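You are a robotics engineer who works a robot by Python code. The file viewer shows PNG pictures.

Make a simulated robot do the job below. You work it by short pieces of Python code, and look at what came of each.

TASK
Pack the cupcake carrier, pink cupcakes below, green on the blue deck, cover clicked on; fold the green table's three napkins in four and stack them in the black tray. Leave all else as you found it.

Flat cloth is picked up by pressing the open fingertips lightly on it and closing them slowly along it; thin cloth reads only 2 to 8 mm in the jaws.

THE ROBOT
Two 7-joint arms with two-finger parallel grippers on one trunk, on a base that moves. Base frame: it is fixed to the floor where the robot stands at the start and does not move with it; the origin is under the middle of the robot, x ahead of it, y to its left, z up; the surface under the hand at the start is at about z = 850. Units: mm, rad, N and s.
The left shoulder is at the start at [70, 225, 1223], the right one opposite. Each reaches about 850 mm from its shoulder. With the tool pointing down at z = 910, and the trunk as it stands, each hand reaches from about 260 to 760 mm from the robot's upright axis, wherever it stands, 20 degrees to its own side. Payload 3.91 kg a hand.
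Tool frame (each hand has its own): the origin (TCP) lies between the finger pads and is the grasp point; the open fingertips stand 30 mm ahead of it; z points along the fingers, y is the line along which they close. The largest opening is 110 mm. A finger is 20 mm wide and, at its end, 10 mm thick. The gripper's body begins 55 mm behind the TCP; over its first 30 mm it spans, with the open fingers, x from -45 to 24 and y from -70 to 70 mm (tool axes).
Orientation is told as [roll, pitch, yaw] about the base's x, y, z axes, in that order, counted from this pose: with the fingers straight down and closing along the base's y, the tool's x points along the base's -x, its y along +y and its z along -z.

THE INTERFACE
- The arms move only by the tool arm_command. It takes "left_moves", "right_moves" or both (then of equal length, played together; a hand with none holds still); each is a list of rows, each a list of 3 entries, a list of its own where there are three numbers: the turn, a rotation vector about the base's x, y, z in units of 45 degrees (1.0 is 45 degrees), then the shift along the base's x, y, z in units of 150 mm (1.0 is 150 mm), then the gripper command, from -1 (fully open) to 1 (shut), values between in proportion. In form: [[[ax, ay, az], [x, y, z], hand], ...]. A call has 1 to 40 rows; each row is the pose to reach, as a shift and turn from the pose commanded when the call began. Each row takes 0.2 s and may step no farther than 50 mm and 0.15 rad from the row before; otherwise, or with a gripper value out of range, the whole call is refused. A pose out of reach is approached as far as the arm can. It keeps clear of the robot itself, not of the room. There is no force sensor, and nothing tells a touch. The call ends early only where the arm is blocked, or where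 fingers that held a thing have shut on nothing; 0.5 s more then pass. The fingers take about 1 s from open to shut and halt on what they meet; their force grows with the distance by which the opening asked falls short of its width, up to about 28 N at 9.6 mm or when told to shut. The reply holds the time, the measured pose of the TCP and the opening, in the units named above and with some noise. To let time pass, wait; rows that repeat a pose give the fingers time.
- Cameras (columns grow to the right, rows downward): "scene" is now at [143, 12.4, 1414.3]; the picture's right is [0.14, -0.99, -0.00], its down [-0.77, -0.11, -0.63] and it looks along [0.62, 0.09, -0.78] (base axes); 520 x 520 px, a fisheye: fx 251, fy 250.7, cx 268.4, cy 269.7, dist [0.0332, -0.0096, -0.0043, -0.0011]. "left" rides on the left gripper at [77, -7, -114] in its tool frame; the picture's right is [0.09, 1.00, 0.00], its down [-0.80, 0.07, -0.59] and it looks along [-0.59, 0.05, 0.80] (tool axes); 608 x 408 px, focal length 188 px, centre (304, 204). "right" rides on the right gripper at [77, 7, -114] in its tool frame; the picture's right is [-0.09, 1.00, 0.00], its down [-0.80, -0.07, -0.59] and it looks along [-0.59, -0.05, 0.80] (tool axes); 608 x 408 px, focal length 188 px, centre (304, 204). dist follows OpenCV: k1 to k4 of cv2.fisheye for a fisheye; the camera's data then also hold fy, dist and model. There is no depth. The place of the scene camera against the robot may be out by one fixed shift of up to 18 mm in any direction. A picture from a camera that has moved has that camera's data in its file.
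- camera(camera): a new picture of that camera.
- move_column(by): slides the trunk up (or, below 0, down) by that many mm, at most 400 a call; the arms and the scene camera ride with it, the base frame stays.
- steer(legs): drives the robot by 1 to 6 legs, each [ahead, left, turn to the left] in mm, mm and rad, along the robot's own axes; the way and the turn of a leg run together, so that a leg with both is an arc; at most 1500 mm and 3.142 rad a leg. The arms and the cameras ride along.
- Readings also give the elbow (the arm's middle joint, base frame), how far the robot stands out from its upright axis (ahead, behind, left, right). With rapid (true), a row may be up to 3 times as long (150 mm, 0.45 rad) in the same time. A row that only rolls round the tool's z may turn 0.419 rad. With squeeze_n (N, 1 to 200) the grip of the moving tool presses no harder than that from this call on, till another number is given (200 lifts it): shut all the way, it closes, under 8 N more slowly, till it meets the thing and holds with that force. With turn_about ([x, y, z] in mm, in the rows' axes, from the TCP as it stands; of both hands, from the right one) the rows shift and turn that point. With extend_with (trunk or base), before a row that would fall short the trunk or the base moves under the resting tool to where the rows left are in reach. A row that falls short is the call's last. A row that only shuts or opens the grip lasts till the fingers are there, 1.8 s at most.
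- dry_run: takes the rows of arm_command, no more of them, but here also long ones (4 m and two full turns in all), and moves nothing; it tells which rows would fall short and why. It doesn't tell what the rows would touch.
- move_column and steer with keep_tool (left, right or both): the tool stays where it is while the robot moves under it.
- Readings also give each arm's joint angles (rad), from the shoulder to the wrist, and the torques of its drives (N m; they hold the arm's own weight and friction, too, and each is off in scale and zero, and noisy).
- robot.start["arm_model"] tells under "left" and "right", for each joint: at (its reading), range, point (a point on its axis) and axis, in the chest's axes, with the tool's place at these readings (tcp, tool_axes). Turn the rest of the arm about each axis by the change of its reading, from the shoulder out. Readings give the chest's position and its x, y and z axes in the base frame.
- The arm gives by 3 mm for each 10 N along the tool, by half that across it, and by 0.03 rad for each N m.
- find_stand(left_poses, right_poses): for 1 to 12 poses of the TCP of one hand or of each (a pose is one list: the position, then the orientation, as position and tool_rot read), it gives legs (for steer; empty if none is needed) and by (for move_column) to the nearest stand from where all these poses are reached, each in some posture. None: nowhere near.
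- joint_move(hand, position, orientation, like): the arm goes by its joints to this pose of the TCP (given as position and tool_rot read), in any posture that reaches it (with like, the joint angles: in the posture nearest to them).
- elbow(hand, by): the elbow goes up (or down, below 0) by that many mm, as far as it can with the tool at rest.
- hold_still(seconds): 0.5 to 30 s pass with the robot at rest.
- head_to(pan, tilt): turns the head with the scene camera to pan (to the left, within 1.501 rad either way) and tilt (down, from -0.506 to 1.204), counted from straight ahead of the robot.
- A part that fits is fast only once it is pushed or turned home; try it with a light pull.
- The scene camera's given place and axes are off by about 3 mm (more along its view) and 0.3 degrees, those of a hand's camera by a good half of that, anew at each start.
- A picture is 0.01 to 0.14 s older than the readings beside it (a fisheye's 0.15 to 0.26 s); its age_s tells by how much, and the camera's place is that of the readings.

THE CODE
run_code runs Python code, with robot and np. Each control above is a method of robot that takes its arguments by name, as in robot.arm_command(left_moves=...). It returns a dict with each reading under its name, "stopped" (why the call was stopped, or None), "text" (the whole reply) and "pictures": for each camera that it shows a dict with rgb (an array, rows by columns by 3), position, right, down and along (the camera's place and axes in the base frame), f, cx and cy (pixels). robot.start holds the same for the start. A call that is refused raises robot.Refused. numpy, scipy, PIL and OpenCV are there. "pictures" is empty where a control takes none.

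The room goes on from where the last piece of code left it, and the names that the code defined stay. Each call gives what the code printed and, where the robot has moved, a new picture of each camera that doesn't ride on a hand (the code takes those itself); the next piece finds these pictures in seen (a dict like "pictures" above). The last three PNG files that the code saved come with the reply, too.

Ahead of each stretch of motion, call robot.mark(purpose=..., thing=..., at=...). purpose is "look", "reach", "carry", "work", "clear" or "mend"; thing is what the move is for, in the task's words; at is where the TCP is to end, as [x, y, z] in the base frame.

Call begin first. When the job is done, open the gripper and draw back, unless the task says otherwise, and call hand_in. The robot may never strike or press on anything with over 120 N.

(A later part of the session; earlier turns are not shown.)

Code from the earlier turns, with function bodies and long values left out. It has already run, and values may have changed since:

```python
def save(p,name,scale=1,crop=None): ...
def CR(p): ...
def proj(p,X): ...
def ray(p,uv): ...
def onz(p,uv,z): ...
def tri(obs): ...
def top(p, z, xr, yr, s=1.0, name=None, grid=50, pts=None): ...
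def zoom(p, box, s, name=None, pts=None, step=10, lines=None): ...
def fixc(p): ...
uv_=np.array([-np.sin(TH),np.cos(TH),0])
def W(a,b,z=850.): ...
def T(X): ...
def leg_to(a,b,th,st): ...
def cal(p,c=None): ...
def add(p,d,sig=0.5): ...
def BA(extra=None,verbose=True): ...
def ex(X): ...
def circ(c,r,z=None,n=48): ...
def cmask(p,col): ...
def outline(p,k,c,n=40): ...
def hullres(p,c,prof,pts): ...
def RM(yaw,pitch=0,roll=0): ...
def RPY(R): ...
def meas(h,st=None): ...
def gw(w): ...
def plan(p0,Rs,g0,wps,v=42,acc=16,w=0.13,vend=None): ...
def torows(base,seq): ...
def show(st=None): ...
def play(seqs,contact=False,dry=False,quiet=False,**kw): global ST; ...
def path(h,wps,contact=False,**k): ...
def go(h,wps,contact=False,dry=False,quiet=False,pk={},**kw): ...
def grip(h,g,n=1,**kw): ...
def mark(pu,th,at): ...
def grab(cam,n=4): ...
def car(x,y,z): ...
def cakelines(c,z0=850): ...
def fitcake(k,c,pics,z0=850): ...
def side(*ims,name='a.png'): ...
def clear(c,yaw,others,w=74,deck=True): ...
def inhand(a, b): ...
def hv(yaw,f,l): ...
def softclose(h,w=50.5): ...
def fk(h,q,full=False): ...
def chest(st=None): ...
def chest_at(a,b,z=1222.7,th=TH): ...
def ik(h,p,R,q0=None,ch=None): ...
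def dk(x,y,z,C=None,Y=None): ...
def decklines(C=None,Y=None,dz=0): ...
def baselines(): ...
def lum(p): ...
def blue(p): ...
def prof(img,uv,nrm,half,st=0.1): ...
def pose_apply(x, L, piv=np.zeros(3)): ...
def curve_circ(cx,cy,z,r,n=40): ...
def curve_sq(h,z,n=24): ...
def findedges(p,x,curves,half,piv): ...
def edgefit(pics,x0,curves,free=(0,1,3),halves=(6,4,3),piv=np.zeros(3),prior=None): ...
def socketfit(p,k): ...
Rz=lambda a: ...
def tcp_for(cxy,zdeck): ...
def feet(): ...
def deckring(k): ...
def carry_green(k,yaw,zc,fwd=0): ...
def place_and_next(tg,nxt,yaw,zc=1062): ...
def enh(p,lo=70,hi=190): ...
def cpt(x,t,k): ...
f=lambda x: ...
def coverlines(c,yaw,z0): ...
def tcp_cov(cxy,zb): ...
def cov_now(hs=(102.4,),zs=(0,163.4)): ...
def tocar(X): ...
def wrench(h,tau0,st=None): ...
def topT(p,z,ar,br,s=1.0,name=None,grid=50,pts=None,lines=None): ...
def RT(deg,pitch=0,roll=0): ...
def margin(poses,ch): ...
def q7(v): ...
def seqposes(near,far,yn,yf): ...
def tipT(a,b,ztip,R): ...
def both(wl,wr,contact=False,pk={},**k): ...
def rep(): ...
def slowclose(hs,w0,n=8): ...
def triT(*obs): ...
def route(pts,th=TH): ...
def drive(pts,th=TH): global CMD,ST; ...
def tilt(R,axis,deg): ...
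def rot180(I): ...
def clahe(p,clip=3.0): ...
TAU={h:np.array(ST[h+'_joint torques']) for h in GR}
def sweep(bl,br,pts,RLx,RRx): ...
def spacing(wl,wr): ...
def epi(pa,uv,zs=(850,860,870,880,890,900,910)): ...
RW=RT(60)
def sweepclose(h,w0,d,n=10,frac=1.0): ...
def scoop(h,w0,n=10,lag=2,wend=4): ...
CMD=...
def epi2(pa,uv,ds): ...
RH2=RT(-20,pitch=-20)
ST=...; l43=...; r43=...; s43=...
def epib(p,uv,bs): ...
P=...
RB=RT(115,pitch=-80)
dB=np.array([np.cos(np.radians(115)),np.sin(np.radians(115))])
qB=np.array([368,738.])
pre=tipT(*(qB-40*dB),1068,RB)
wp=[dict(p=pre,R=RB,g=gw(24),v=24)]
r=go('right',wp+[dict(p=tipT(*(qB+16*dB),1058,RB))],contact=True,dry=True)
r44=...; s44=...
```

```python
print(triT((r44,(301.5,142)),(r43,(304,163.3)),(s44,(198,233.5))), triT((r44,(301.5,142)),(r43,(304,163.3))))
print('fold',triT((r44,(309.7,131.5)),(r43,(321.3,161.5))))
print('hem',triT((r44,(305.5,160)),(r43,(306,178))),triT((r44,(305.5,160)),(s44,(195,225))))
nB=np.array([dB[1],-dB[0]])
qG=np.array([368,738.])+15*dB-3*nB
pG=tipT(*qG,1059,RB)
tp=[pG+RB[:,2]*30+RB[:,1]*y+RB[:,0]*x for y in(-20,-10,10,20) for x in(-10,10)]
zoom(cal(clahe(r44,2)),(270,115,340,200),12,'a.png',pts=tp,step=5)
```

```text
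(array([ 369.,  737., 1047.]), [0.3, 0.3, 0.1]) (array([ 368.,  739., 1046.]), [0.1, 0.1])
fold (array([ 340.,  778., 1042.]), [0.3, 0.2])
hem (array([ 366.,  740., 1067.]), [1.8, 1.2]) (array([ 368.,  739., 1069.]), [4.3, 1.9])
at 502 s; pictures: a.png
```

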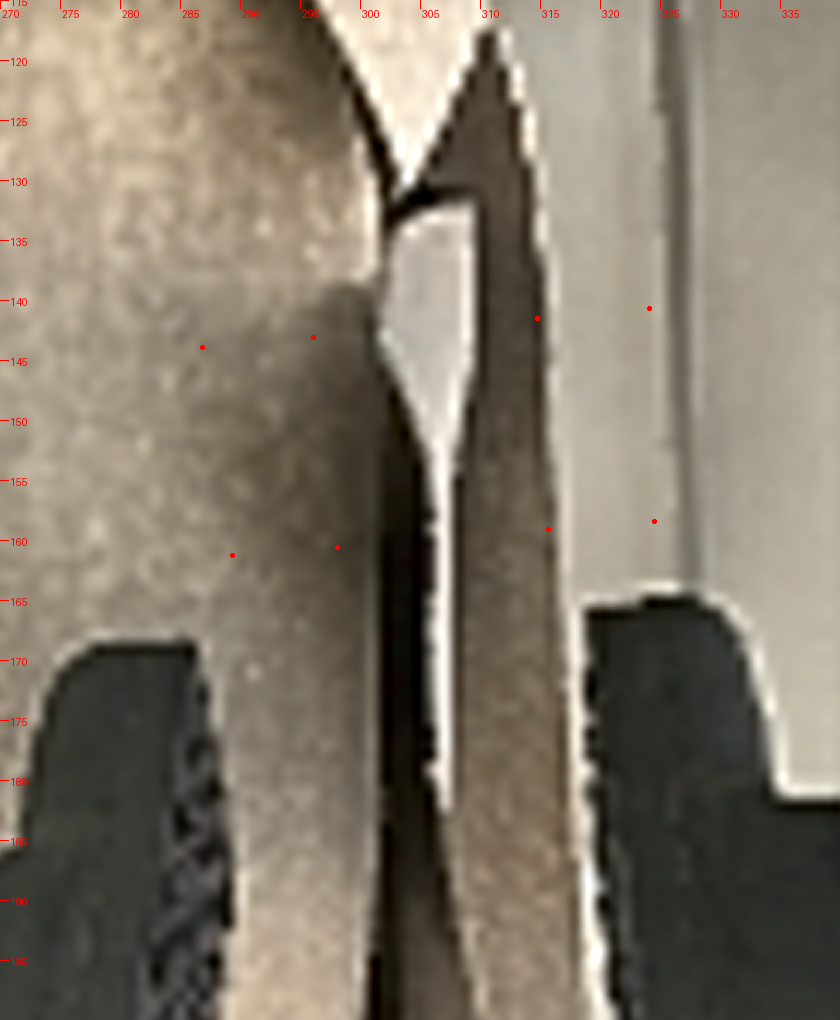

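```python
qG=np.array([368,738.])+16*dB-3*nB; pG=tipT(*qG,1059,RB)
go('right',[dict(p=pG,g=gw(20),v=12)],contact=True,quiet=True)
r45=grab('right',2); s45=grab('scene',3)
grip('right',1,2,quiet=True,squeeze_n=200); print(ST['right_gripper_width'])
r46=grab('right',2)
if ST['right_gripper_width']>1:
    RB2=RT(100,pitch=-65)
    mark('work','cream napkin',tipT(365,690,1075,RB2))
    go('right',[dict(p=tipT(365,690,1075,RB2),R=RB2,v=16)],contact=True)
r47=grab('right',2); s47=grab('scene',3)
side(*[zoom(clahe(x,2),(255,110,355,235),3.8) for x in (r45,r46,r47)],name='a.png'); side(zoom(clahe(s45,2),(140,140,250,280),5),zoom(clahe(s47,2),(140,140,250,280),5),name='b.png')
```

```text
1.7
left [ 974.3  388.  1289.8] T [ 344.5  785.6 1289.8] [-0.005 -0.346 -0.78 ] w 1.7 q [2.585, 0.675, -2.14, 1.583, -1.365, 0.599, 2.073]
right [ 945.3  265.  1087.6] T [ 369.2  661.7 1087.6] [ 0.005 -1.133  1.311] w 1.7 q [1.621, 0.396, -1.848, 1.292, -0.279, 0.799, 1.264]
t 508.5 stopped None
at 509 s; pictures: scene, a.png, b.png
```

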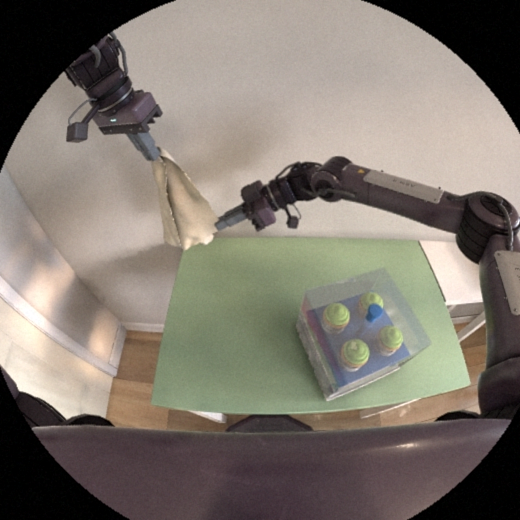

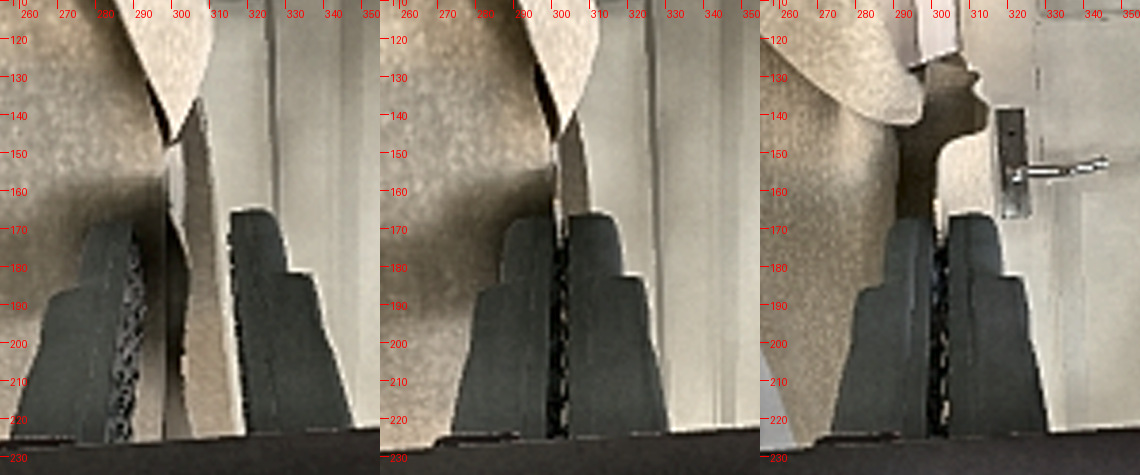

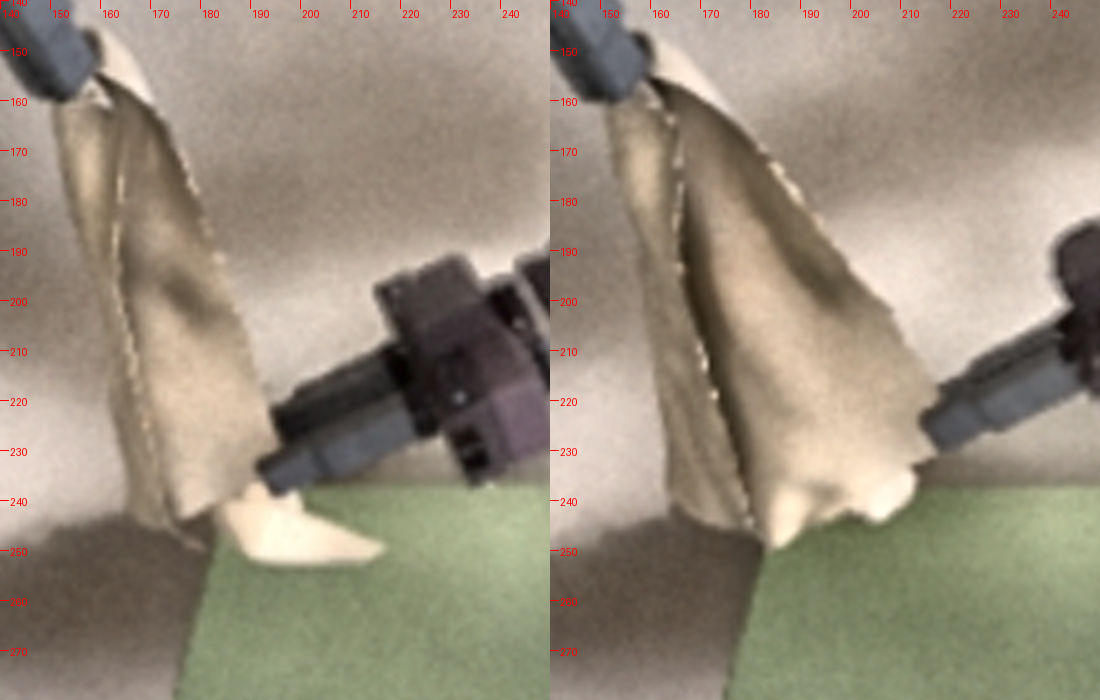

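```python
RL=RT(-90); RR=RT(90,pitch=-8)
pL=path('left',[dict(p=tipT(420,765,1150,RL),R=RL)],True,w=0.11); pR=path('right',[dict(p=tipT(420,543,1150,RR),R=RR)],True,w=0.09)
N=max(len(pL),len(pR)); ex=lambda s:s+[s[-1]]*(N-len(s))
print(len(pL),len(pR),np.array([np.linalg.norm((x[0]+x[1][:,2]*25)-(y[0]+y[1][:,2]*25)) for x,y in zip(ex(pL),ex(pR))]).round(0))
r=play({'left':pL,'right':pR},contact=True,dry=True)
if 'every row' in r['text']:
    mark('work','cream napkin',pR[-1][0])
    play({'left':pL,'right':pR},contact=True)
    l48=grab('left',2); r48=grab('right',2); s48=grab('scene',3)
    side(zoom(l48,(230,60,380,240),3.6),zoom(r48,(230,60,380,240),3.6),name='b.png'); zoom(clahe(s48,2),(160,150,320,290),6,'a.png')
```

```text
16 16 [211. 206. 200. 193. 188. 185. 183. 184. 186. 190. 196. 203. 211. 217. 221. 223.]
16 rows; every row is in reach
left [1034.3  339.4 1180. ] T [ 419.3  766.3 1180. ] [ 0.002  0.002 -2.   ] w 1.7 q [2.295, 0.147, -2.564, 1.059, -1.215, 1.014, 0.723]
right [ 940.2  130.9 1179.8] T [ 420.1  537.5 1179.8] [-0.002 -0.136  1.147] w 1.7 q [2.271, -0.077, -2.478, 1.002, -0.878, 1.136, 1.222]
t 512.3 stopped None
at 513 s; pictures: scene, b.png, a.png
```

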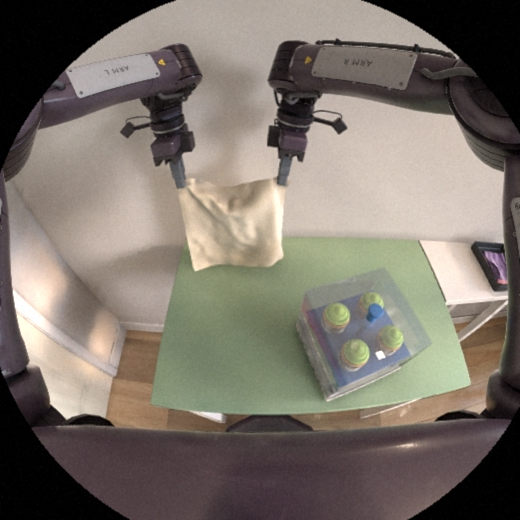

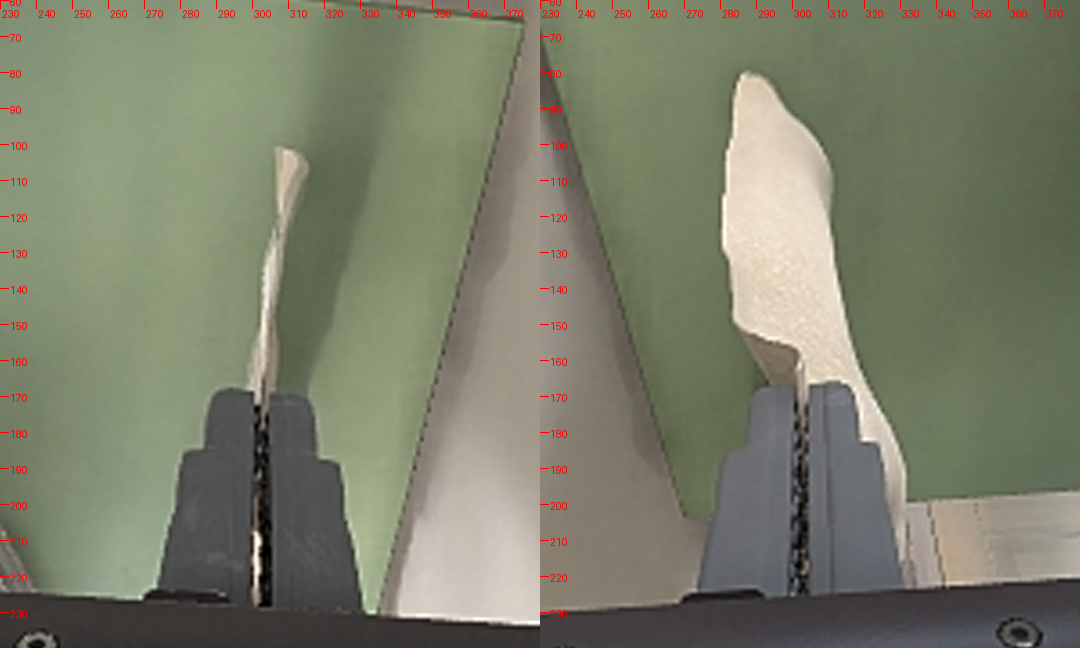

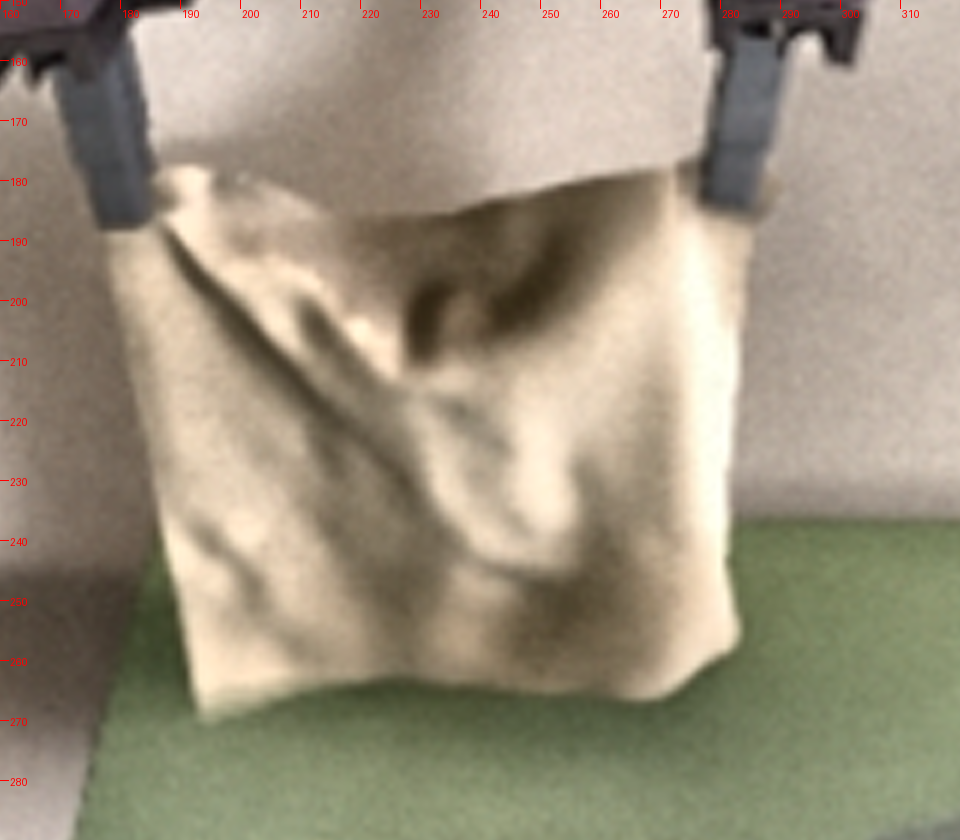

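```python
l48=grab('left',3); r48=grab('right',3); s48=grab('scene',4)
side(zoom(l48,(270,70,340,190),7),zoom(r48,(260,60,345,190),7),name='b.png'); zoom(clahe(s48,2),(170,165,300,280),8,'a.png')
print(triT((l48,(307,101)),(s48,(194,270))),triT((r48,(287,80)),(s48,(283,256))),triT((r48,(310,110)),(s48,(269,266))))
```

```text
(array([420., 793., 850.]), [5.6, 3.3]) (array([447., 525., 875.]), [0.6, 0.3]) (array([406., 572., 881.]), [2.7, 1.7])
at 515 s; pictures: b.png, a.png
```

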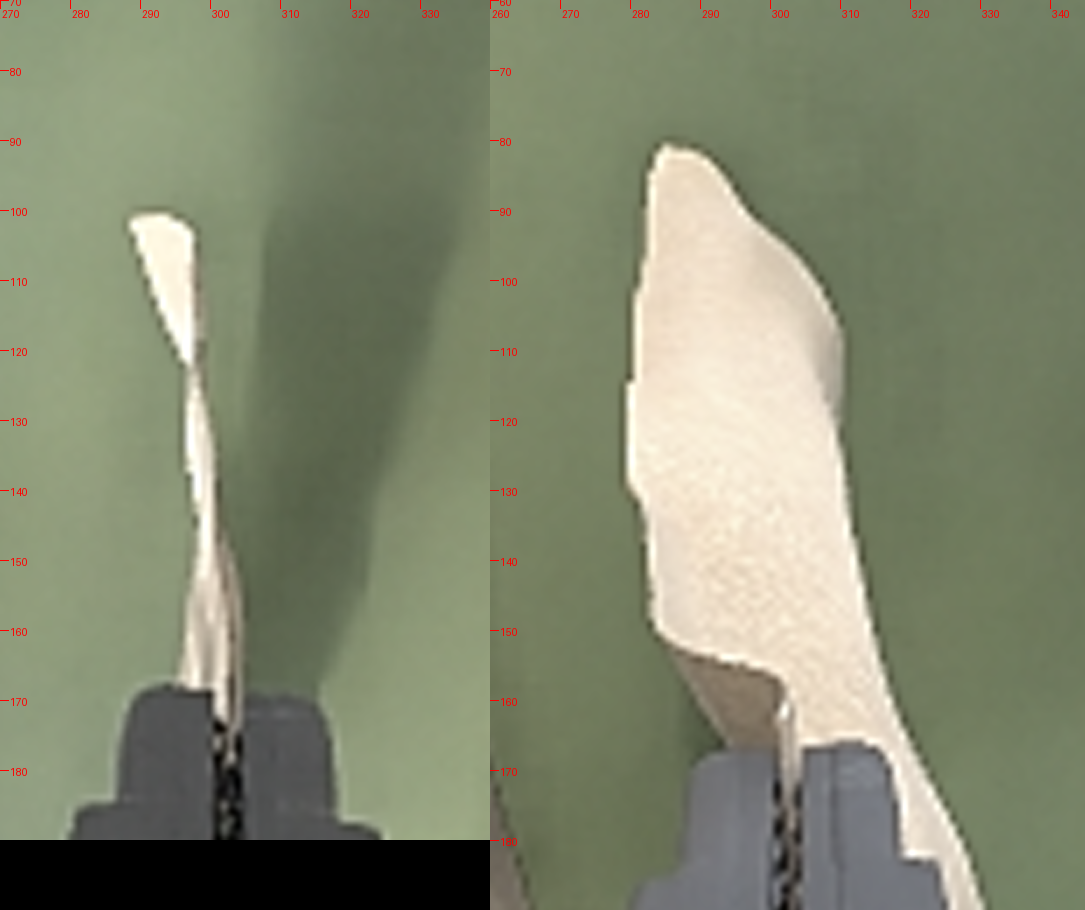

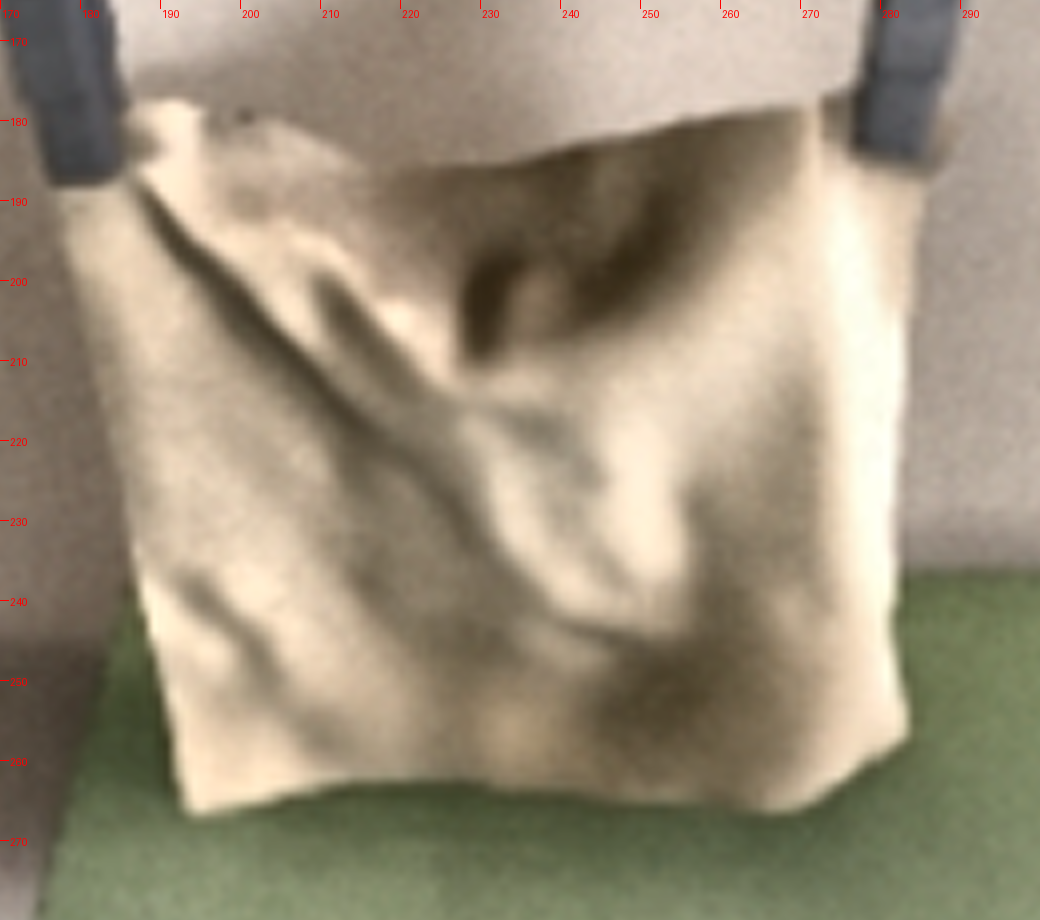

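```python
TAU['left']=np.array(ST['left_joint torques']); TAU['right']=np.array(ST['right_joint torques'])
mark('work','cream napkin',tipT(425,530,1145,RR))
both([dict(p=tipT(425,774,1145,RL),v=10)],[dict(p=tipT(425,530,1145,RR),v=10)],contact=True,quiet=True); rep()
l49=grab('left',2); r49=grab('right',2); s49=grab('scene',3)
side(zoom(l49,(260,70,350,200),6),zoom(r49,(260,60,350,200),6),name='b.png'); zoom(clahe(s49,2),(165,165,300,280),7.5,'a.png')
```

```text
left tip [ 424.   774.8 1145. ] cmd [ 425.  774. 1145.] w 1.7 F [ 0.3 -0.3 -0.3] [ 0.002  0.002 -1.998]
right tip [ 425.2  528.9 1144.9] cmd [ 425.  530. 1145.] w 1.7 F [-0.6  0.6  0.5] [-0.002 -0.136  1.147]
at 517 s; pictures: scene, b.png, a.png
```

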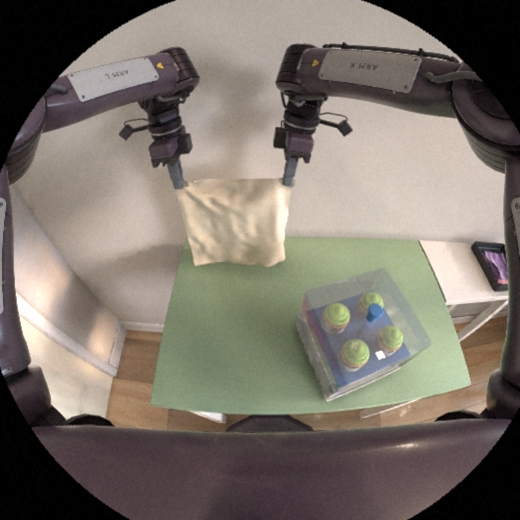

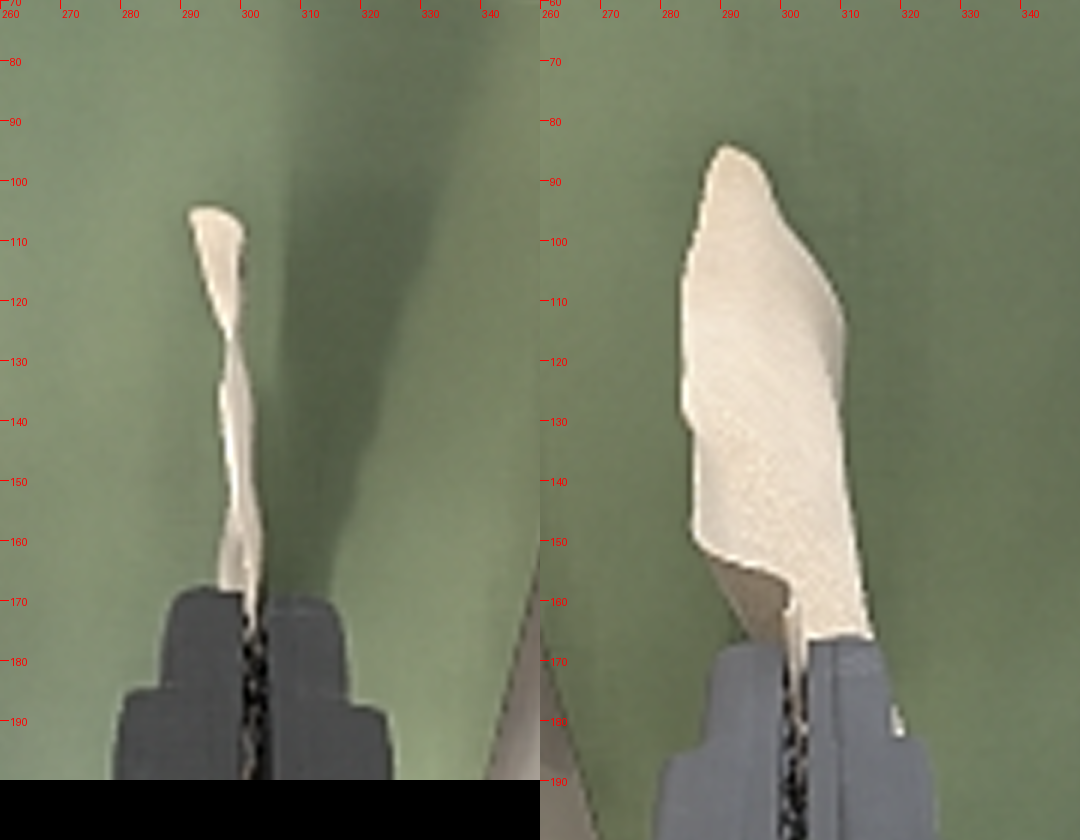

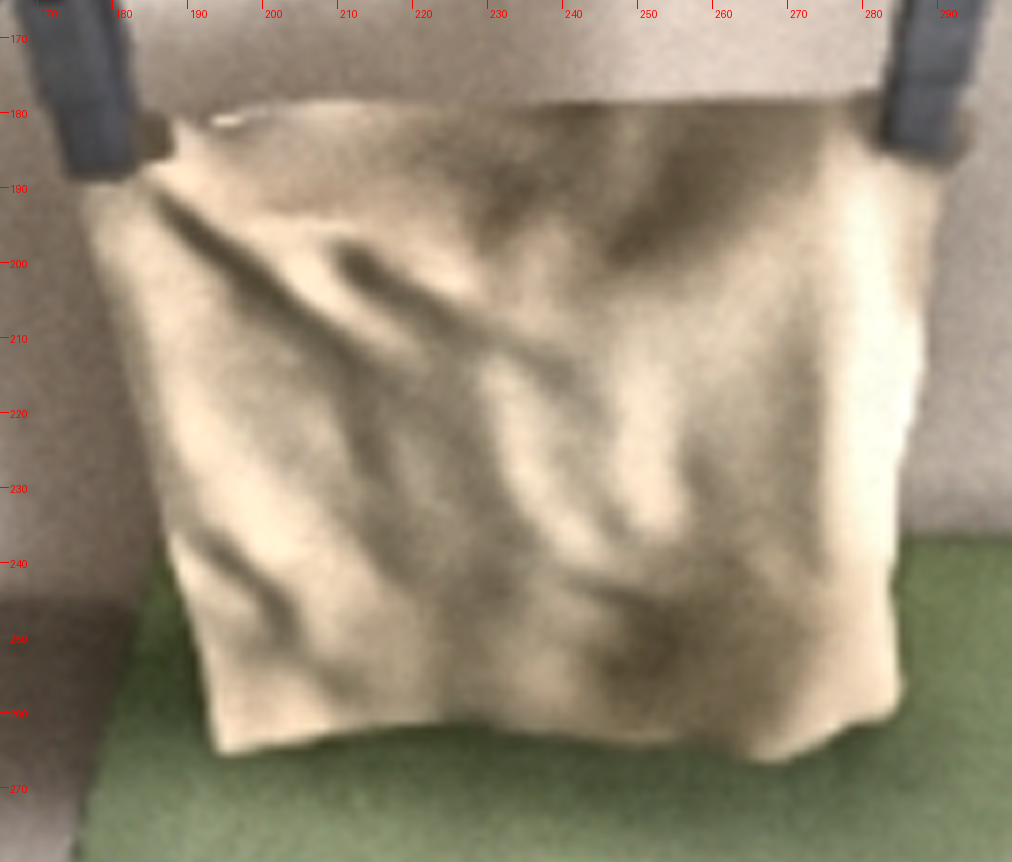

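```python
pts=[(425,1128,14,10),(405,1108,18,20),(262,982,20,0)]
wl,wr=sweep(784,536,pts,RL,RR)
print(spacing(wl,wr))
r=both(wl,wr,contact=True,dry=True)
if 'every row' in r['text']:
    mark('work','cream napkin',wr[-1]['p'])
    both(wl,wr,contact=True)
    l50=grab('left'); r50=grab('right'); s50=grab('scene')
    side(topT(l50,852,(200,500),(630,850),2.5),topT(r50,852,(200,500),(470,690),2.5),name='b.png'); zoom(s50,(160,210,320,340),6,'a.png')
```

```text
[247. 249. 249. 249. 249. 249. 249. 249. 249. 249. 249. 249. 249. 249.]
14 rows; every row is in reach
left [ 898.2  421.1 1012. ] T [ 261.6  784.2 1012. ] [ 0.002  0.002 -1.998] w 1.7 q [2.14, 0.756, -2.25, 1.93, -1.18, 0.279, 1.091]
right [ 793.   190.6 1011.6] T [ 261.4  530.8 1011.6] [-0.002 -0.138  1.147] w 1.7 q [2.094, 0.326, -2.171, 1.831, -0.897, 0.38, 1.508]
t 521.0 stopped None
at 521 s; pictures: scene, b.png, a.png
```

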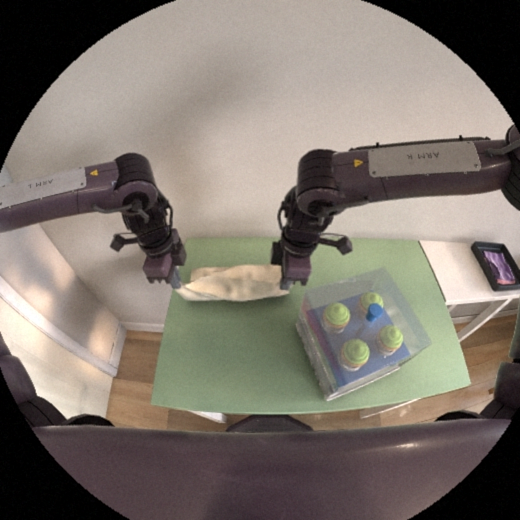

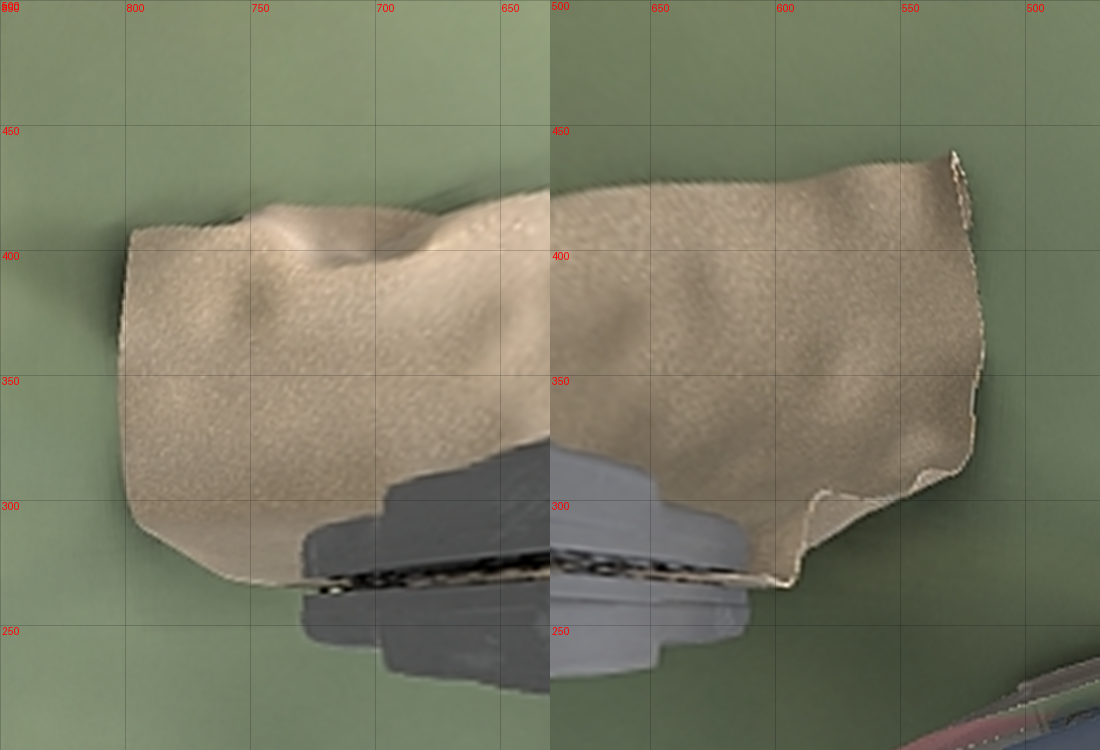

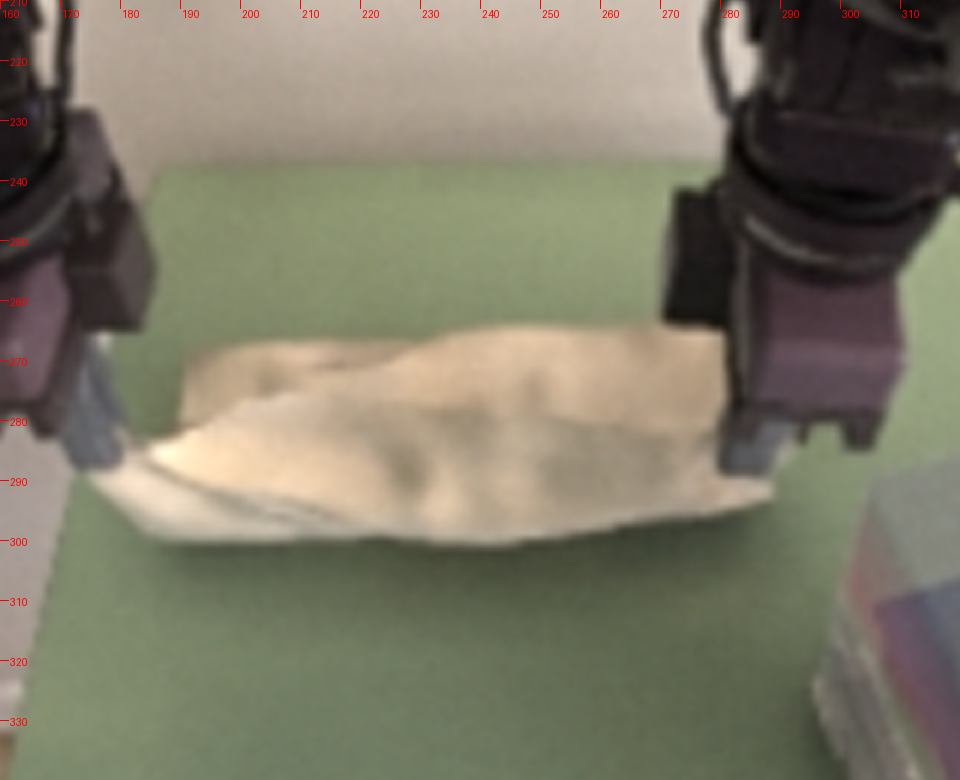

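```python
l50=grab('left',6); s50=grab('scene',8)
zoom(clahe(l50,2),(290,90,450,230),6.5,'a.png'); zoom(clahe(s50,2),(180,255,240,300),16,'b.png',step=5)
print(proj(cal(l50),W(408,797,852)))
```

```text
[406.59  133.473]
at 521 s; pictures: a.png, b.png
```

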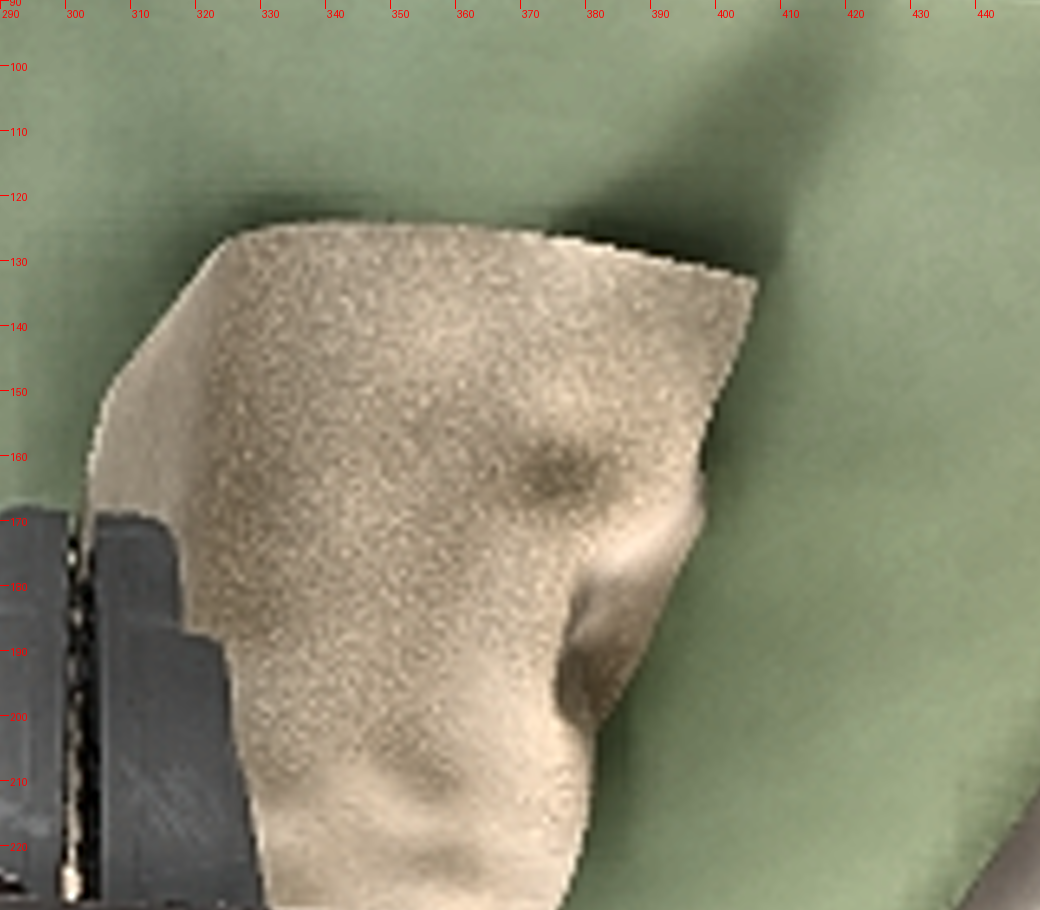

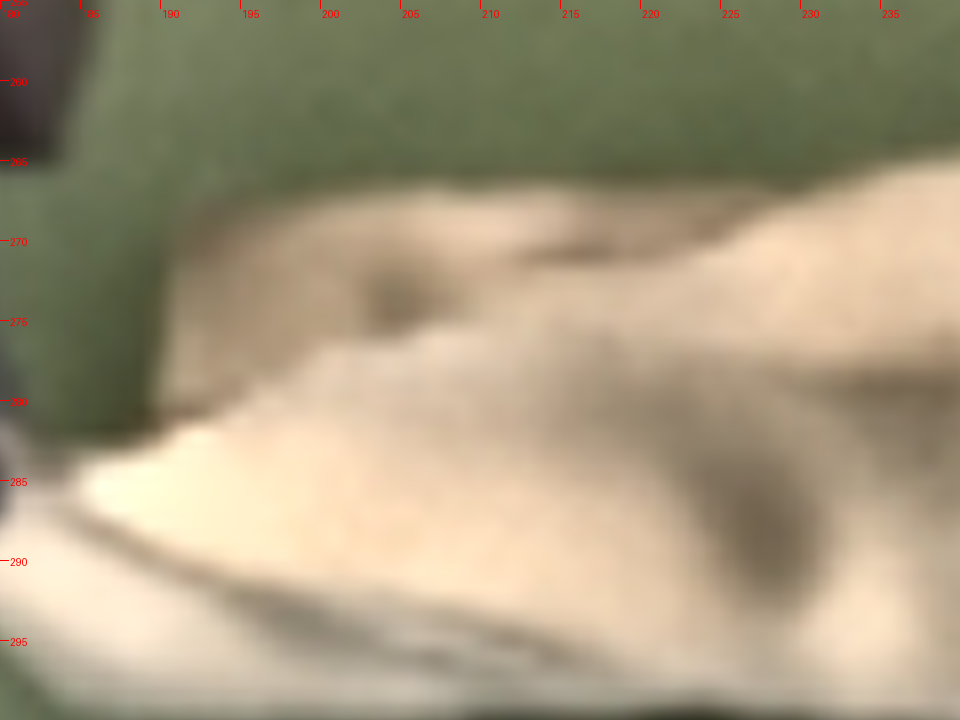

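```python
RLf=RT(-87); RRf=RT(93,pitch=-8)
wl=[dict(p=tipT(a,787,z,RLf),R=RLf,v=v,r=r) for a,z,v,r in[(325,964,20,40),(377,907,18,30),(394,864,13,0)]]
wr=[dict(p=tipT(a,539,z,RRf),R=RRf,v=v,r=r) for a,z,v,r in[(338,966,23,40),(398,908,20,30),(418,864,14,0)]]
print(spacing(wl,wr))
r=both(wl,wr,contact=True,dry=True)
if 'every row' in r['text']:
    mark('work','cream napkin',wr[-1]['p'])
    both(wl,wr,contact=True,quiet=True)
    mark('clear','cream napkin',tipT(420,539,930,RRf))
    both([dict(g=gw(30))],[dict(g=gw(30))],contact=True,quiet=True)
    both([dict(p=tipT(397,787,930,RLf),v=22)],[dict(p=tipT(420,539,930,RRf),v=22)],contact=True)
    l51=grab('left'); r51=grab('right'); s51=grab('scene')
    side(topT(l51,855,(230,480),(630,850),2.5),topT(r51,855,(230,480),(470,690),2.5),name='b.png'); zoom(clahe(s51,2),(170,230,310,330),7,'a.png')
```

```text
[249. 250. 250. 250. 250. 250. 250. 250. 250. 250. 250. 251. 251.]
13 rows; every row is in reach
left [1023.   367.9  959.7] T [397.2 787.5 959.7] [ 0.    -0.004 -1.95 ] w 29.7 q [1.813, 0.464, -2.168, 1.223, -1.173, 0.363, 0.815]
right [939.2 127.  959.3] T [420.8 533.6 959.3] [ 0.003 -0.14   1.196] w 29.7 q [1.745, 0.026, -2.18, 0.918, -1.044, 0.581, 0.955]
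t 527.5 stopped None
at 527 s; pictures: scene, b.png, a.png
```

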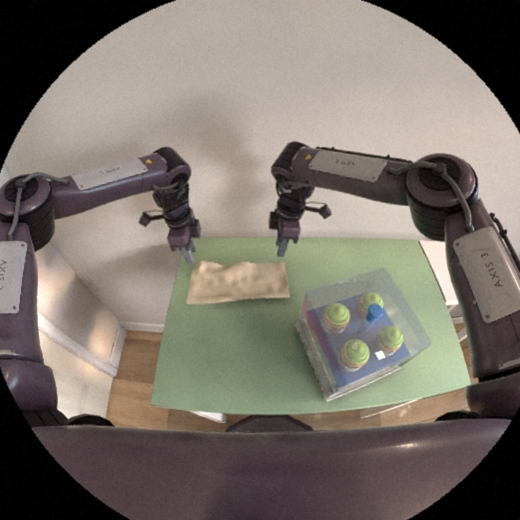

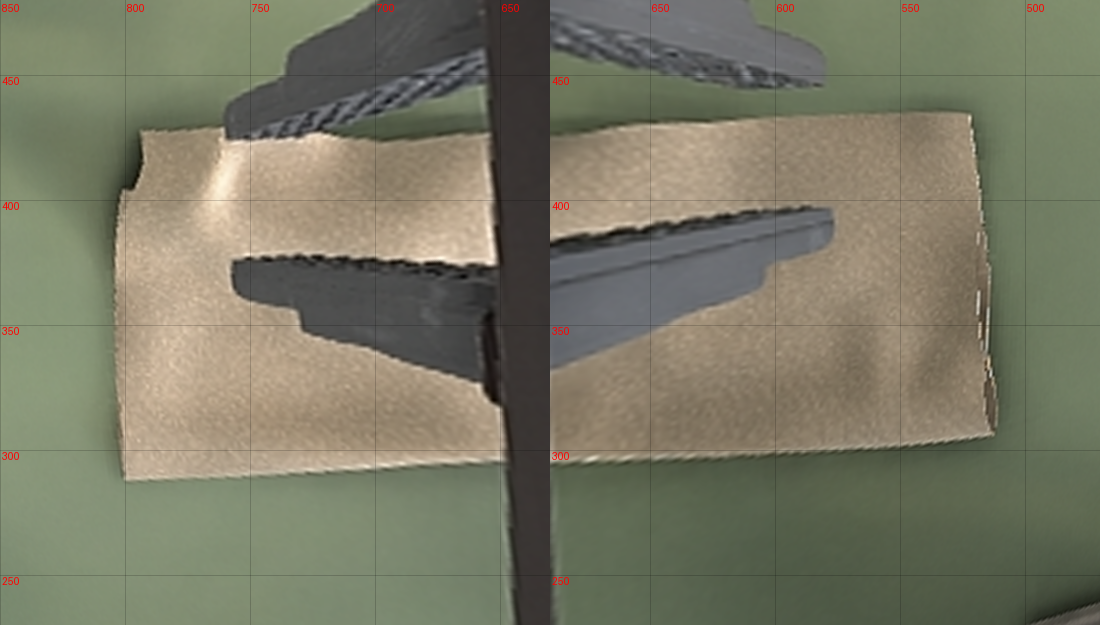

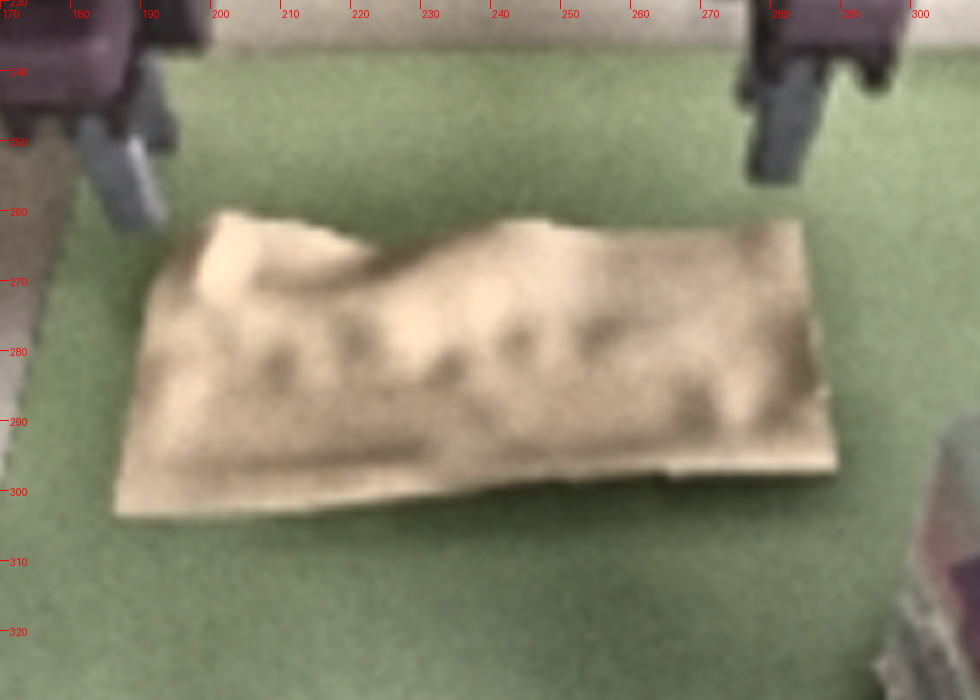

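```python
RE=RT(1,roll=-1.5)
wl=[dict(p=tipT(355,790,892,RE),R=RE,g=gw(35),r=15),dict(p=tipT(354,790,848.8,RE),v=9)]
wr=[dict(p=tipT(405,525,1060,RRf),R=RRf,r=40),dict(p=tipT(285,310,1110,RW),R=RW,g=gw(44))]
r=both(wl,wr,contact=True,dry=True)
if 'every row' in r['text']:
    mark('reach','cream napkin',wl[-1]['p'])
    both(wl,wr,contact=True); rep()
    l52=grab('left'); zoom(l52,(220,60,400,240),5,'a.png')
```

```text
20 rows; every row is in reach
left [984.6 388.3 880.8] T [353.8 790.2 880.8] [-0.024  0.003 -0.414] w 35.6 q [1.517, 0.62, -1.878, 1.307, -1.216, 0.061, 2.288]
right [ 722.6  -21.2 1139.2] T [ 285.2  308.9 1139.2] [-0.002  0.     0.616] w 44.6 q [2.447, 0.728, -2.309, 1.787, -1.358, 0.576, 1.412]
t 532.4 stopped None
left tip [353.7 789.4 850.8] cmd [354.  790.  848.8] w 35.6 F [-10.2  -0.5   5.9] [-0.024  0.003 -0.414]
right tip [ 285.2  308.8 1109.2] cmd [ 285.  310. 1110.] w 44.6 F [  8.2  17.2 -10.5] [-0.002  0.     0.616]
at 532 s; pictures: scene, a.png
```

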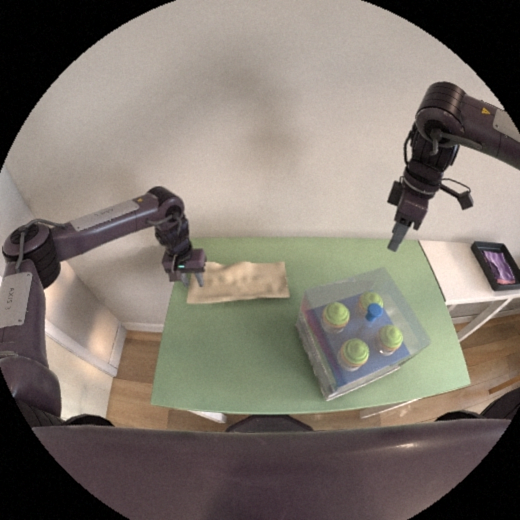

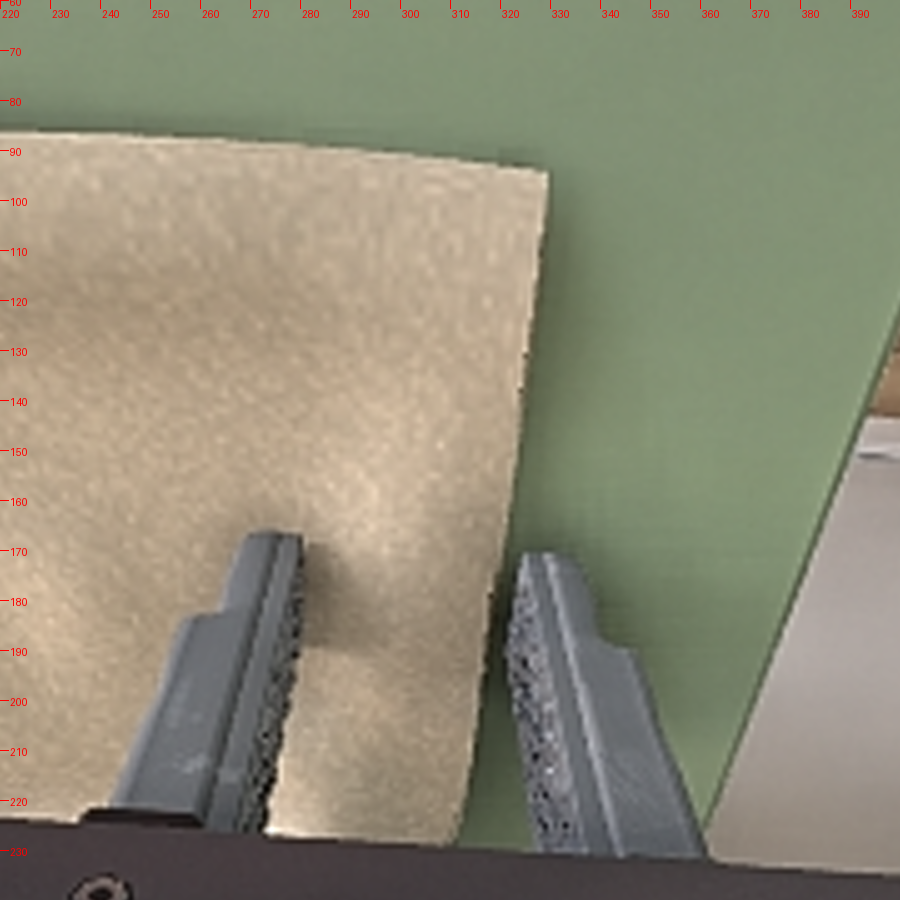

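```python
mark('work','cream napkin',tipT(368,550,876,RE))
def sweepclose(h,w0,d,n=10,lag=2):
    p,R=CMD[h]; ws=list(np.linspace(w0,0,n+1)[1:])+[0]*(lag+1); sh=[0]*lag+list(np.linspace(0,(w0-3)/2,n+1)[1:])+[(w0-3)/2]
    return play({h:[(p+d*s,R,gw(w)) for s,w in zip(sh,ws)]},contact=True,quiet=True,squeeze_n=200)
sweepclose('left',35,-uv_); print(ST['left_gripper_width'])
l53=grab('left')
RE0=RT(1)
go('left',[dict(p=tipT(354,767,885,RE0),R=RE0,v=14)],contact=True)
l54=grab('left'); s54=grab('scene')
side(zoom(l53,(240,60,380,240),3.8),zoom(l54,(240,60,380,240),3.8),name='a.png'); zoom(clahe(s54,2),(170,230,300,330),8,'b.png')
```

```text
4.6
left [974.5 368.1 914.7] T [353.  767.6 914.7] [-0.002  0.    -0.41 ] w 4.6 q [1.606, 0.583, -1.906, 1.37, -1.262, 0.087, 2.384]
right [ 722.8  -21.4 1139.2] T [ 285.5  308.8 1139.2] [-0.002  0.     0.616] w 44.6 q [2.447, 0.73, -2.309, 1.791, -1.356, 0.574, 1.415]
t 537.4 stopped None
at 537 s; pictures: scene, a.png, b.png
```

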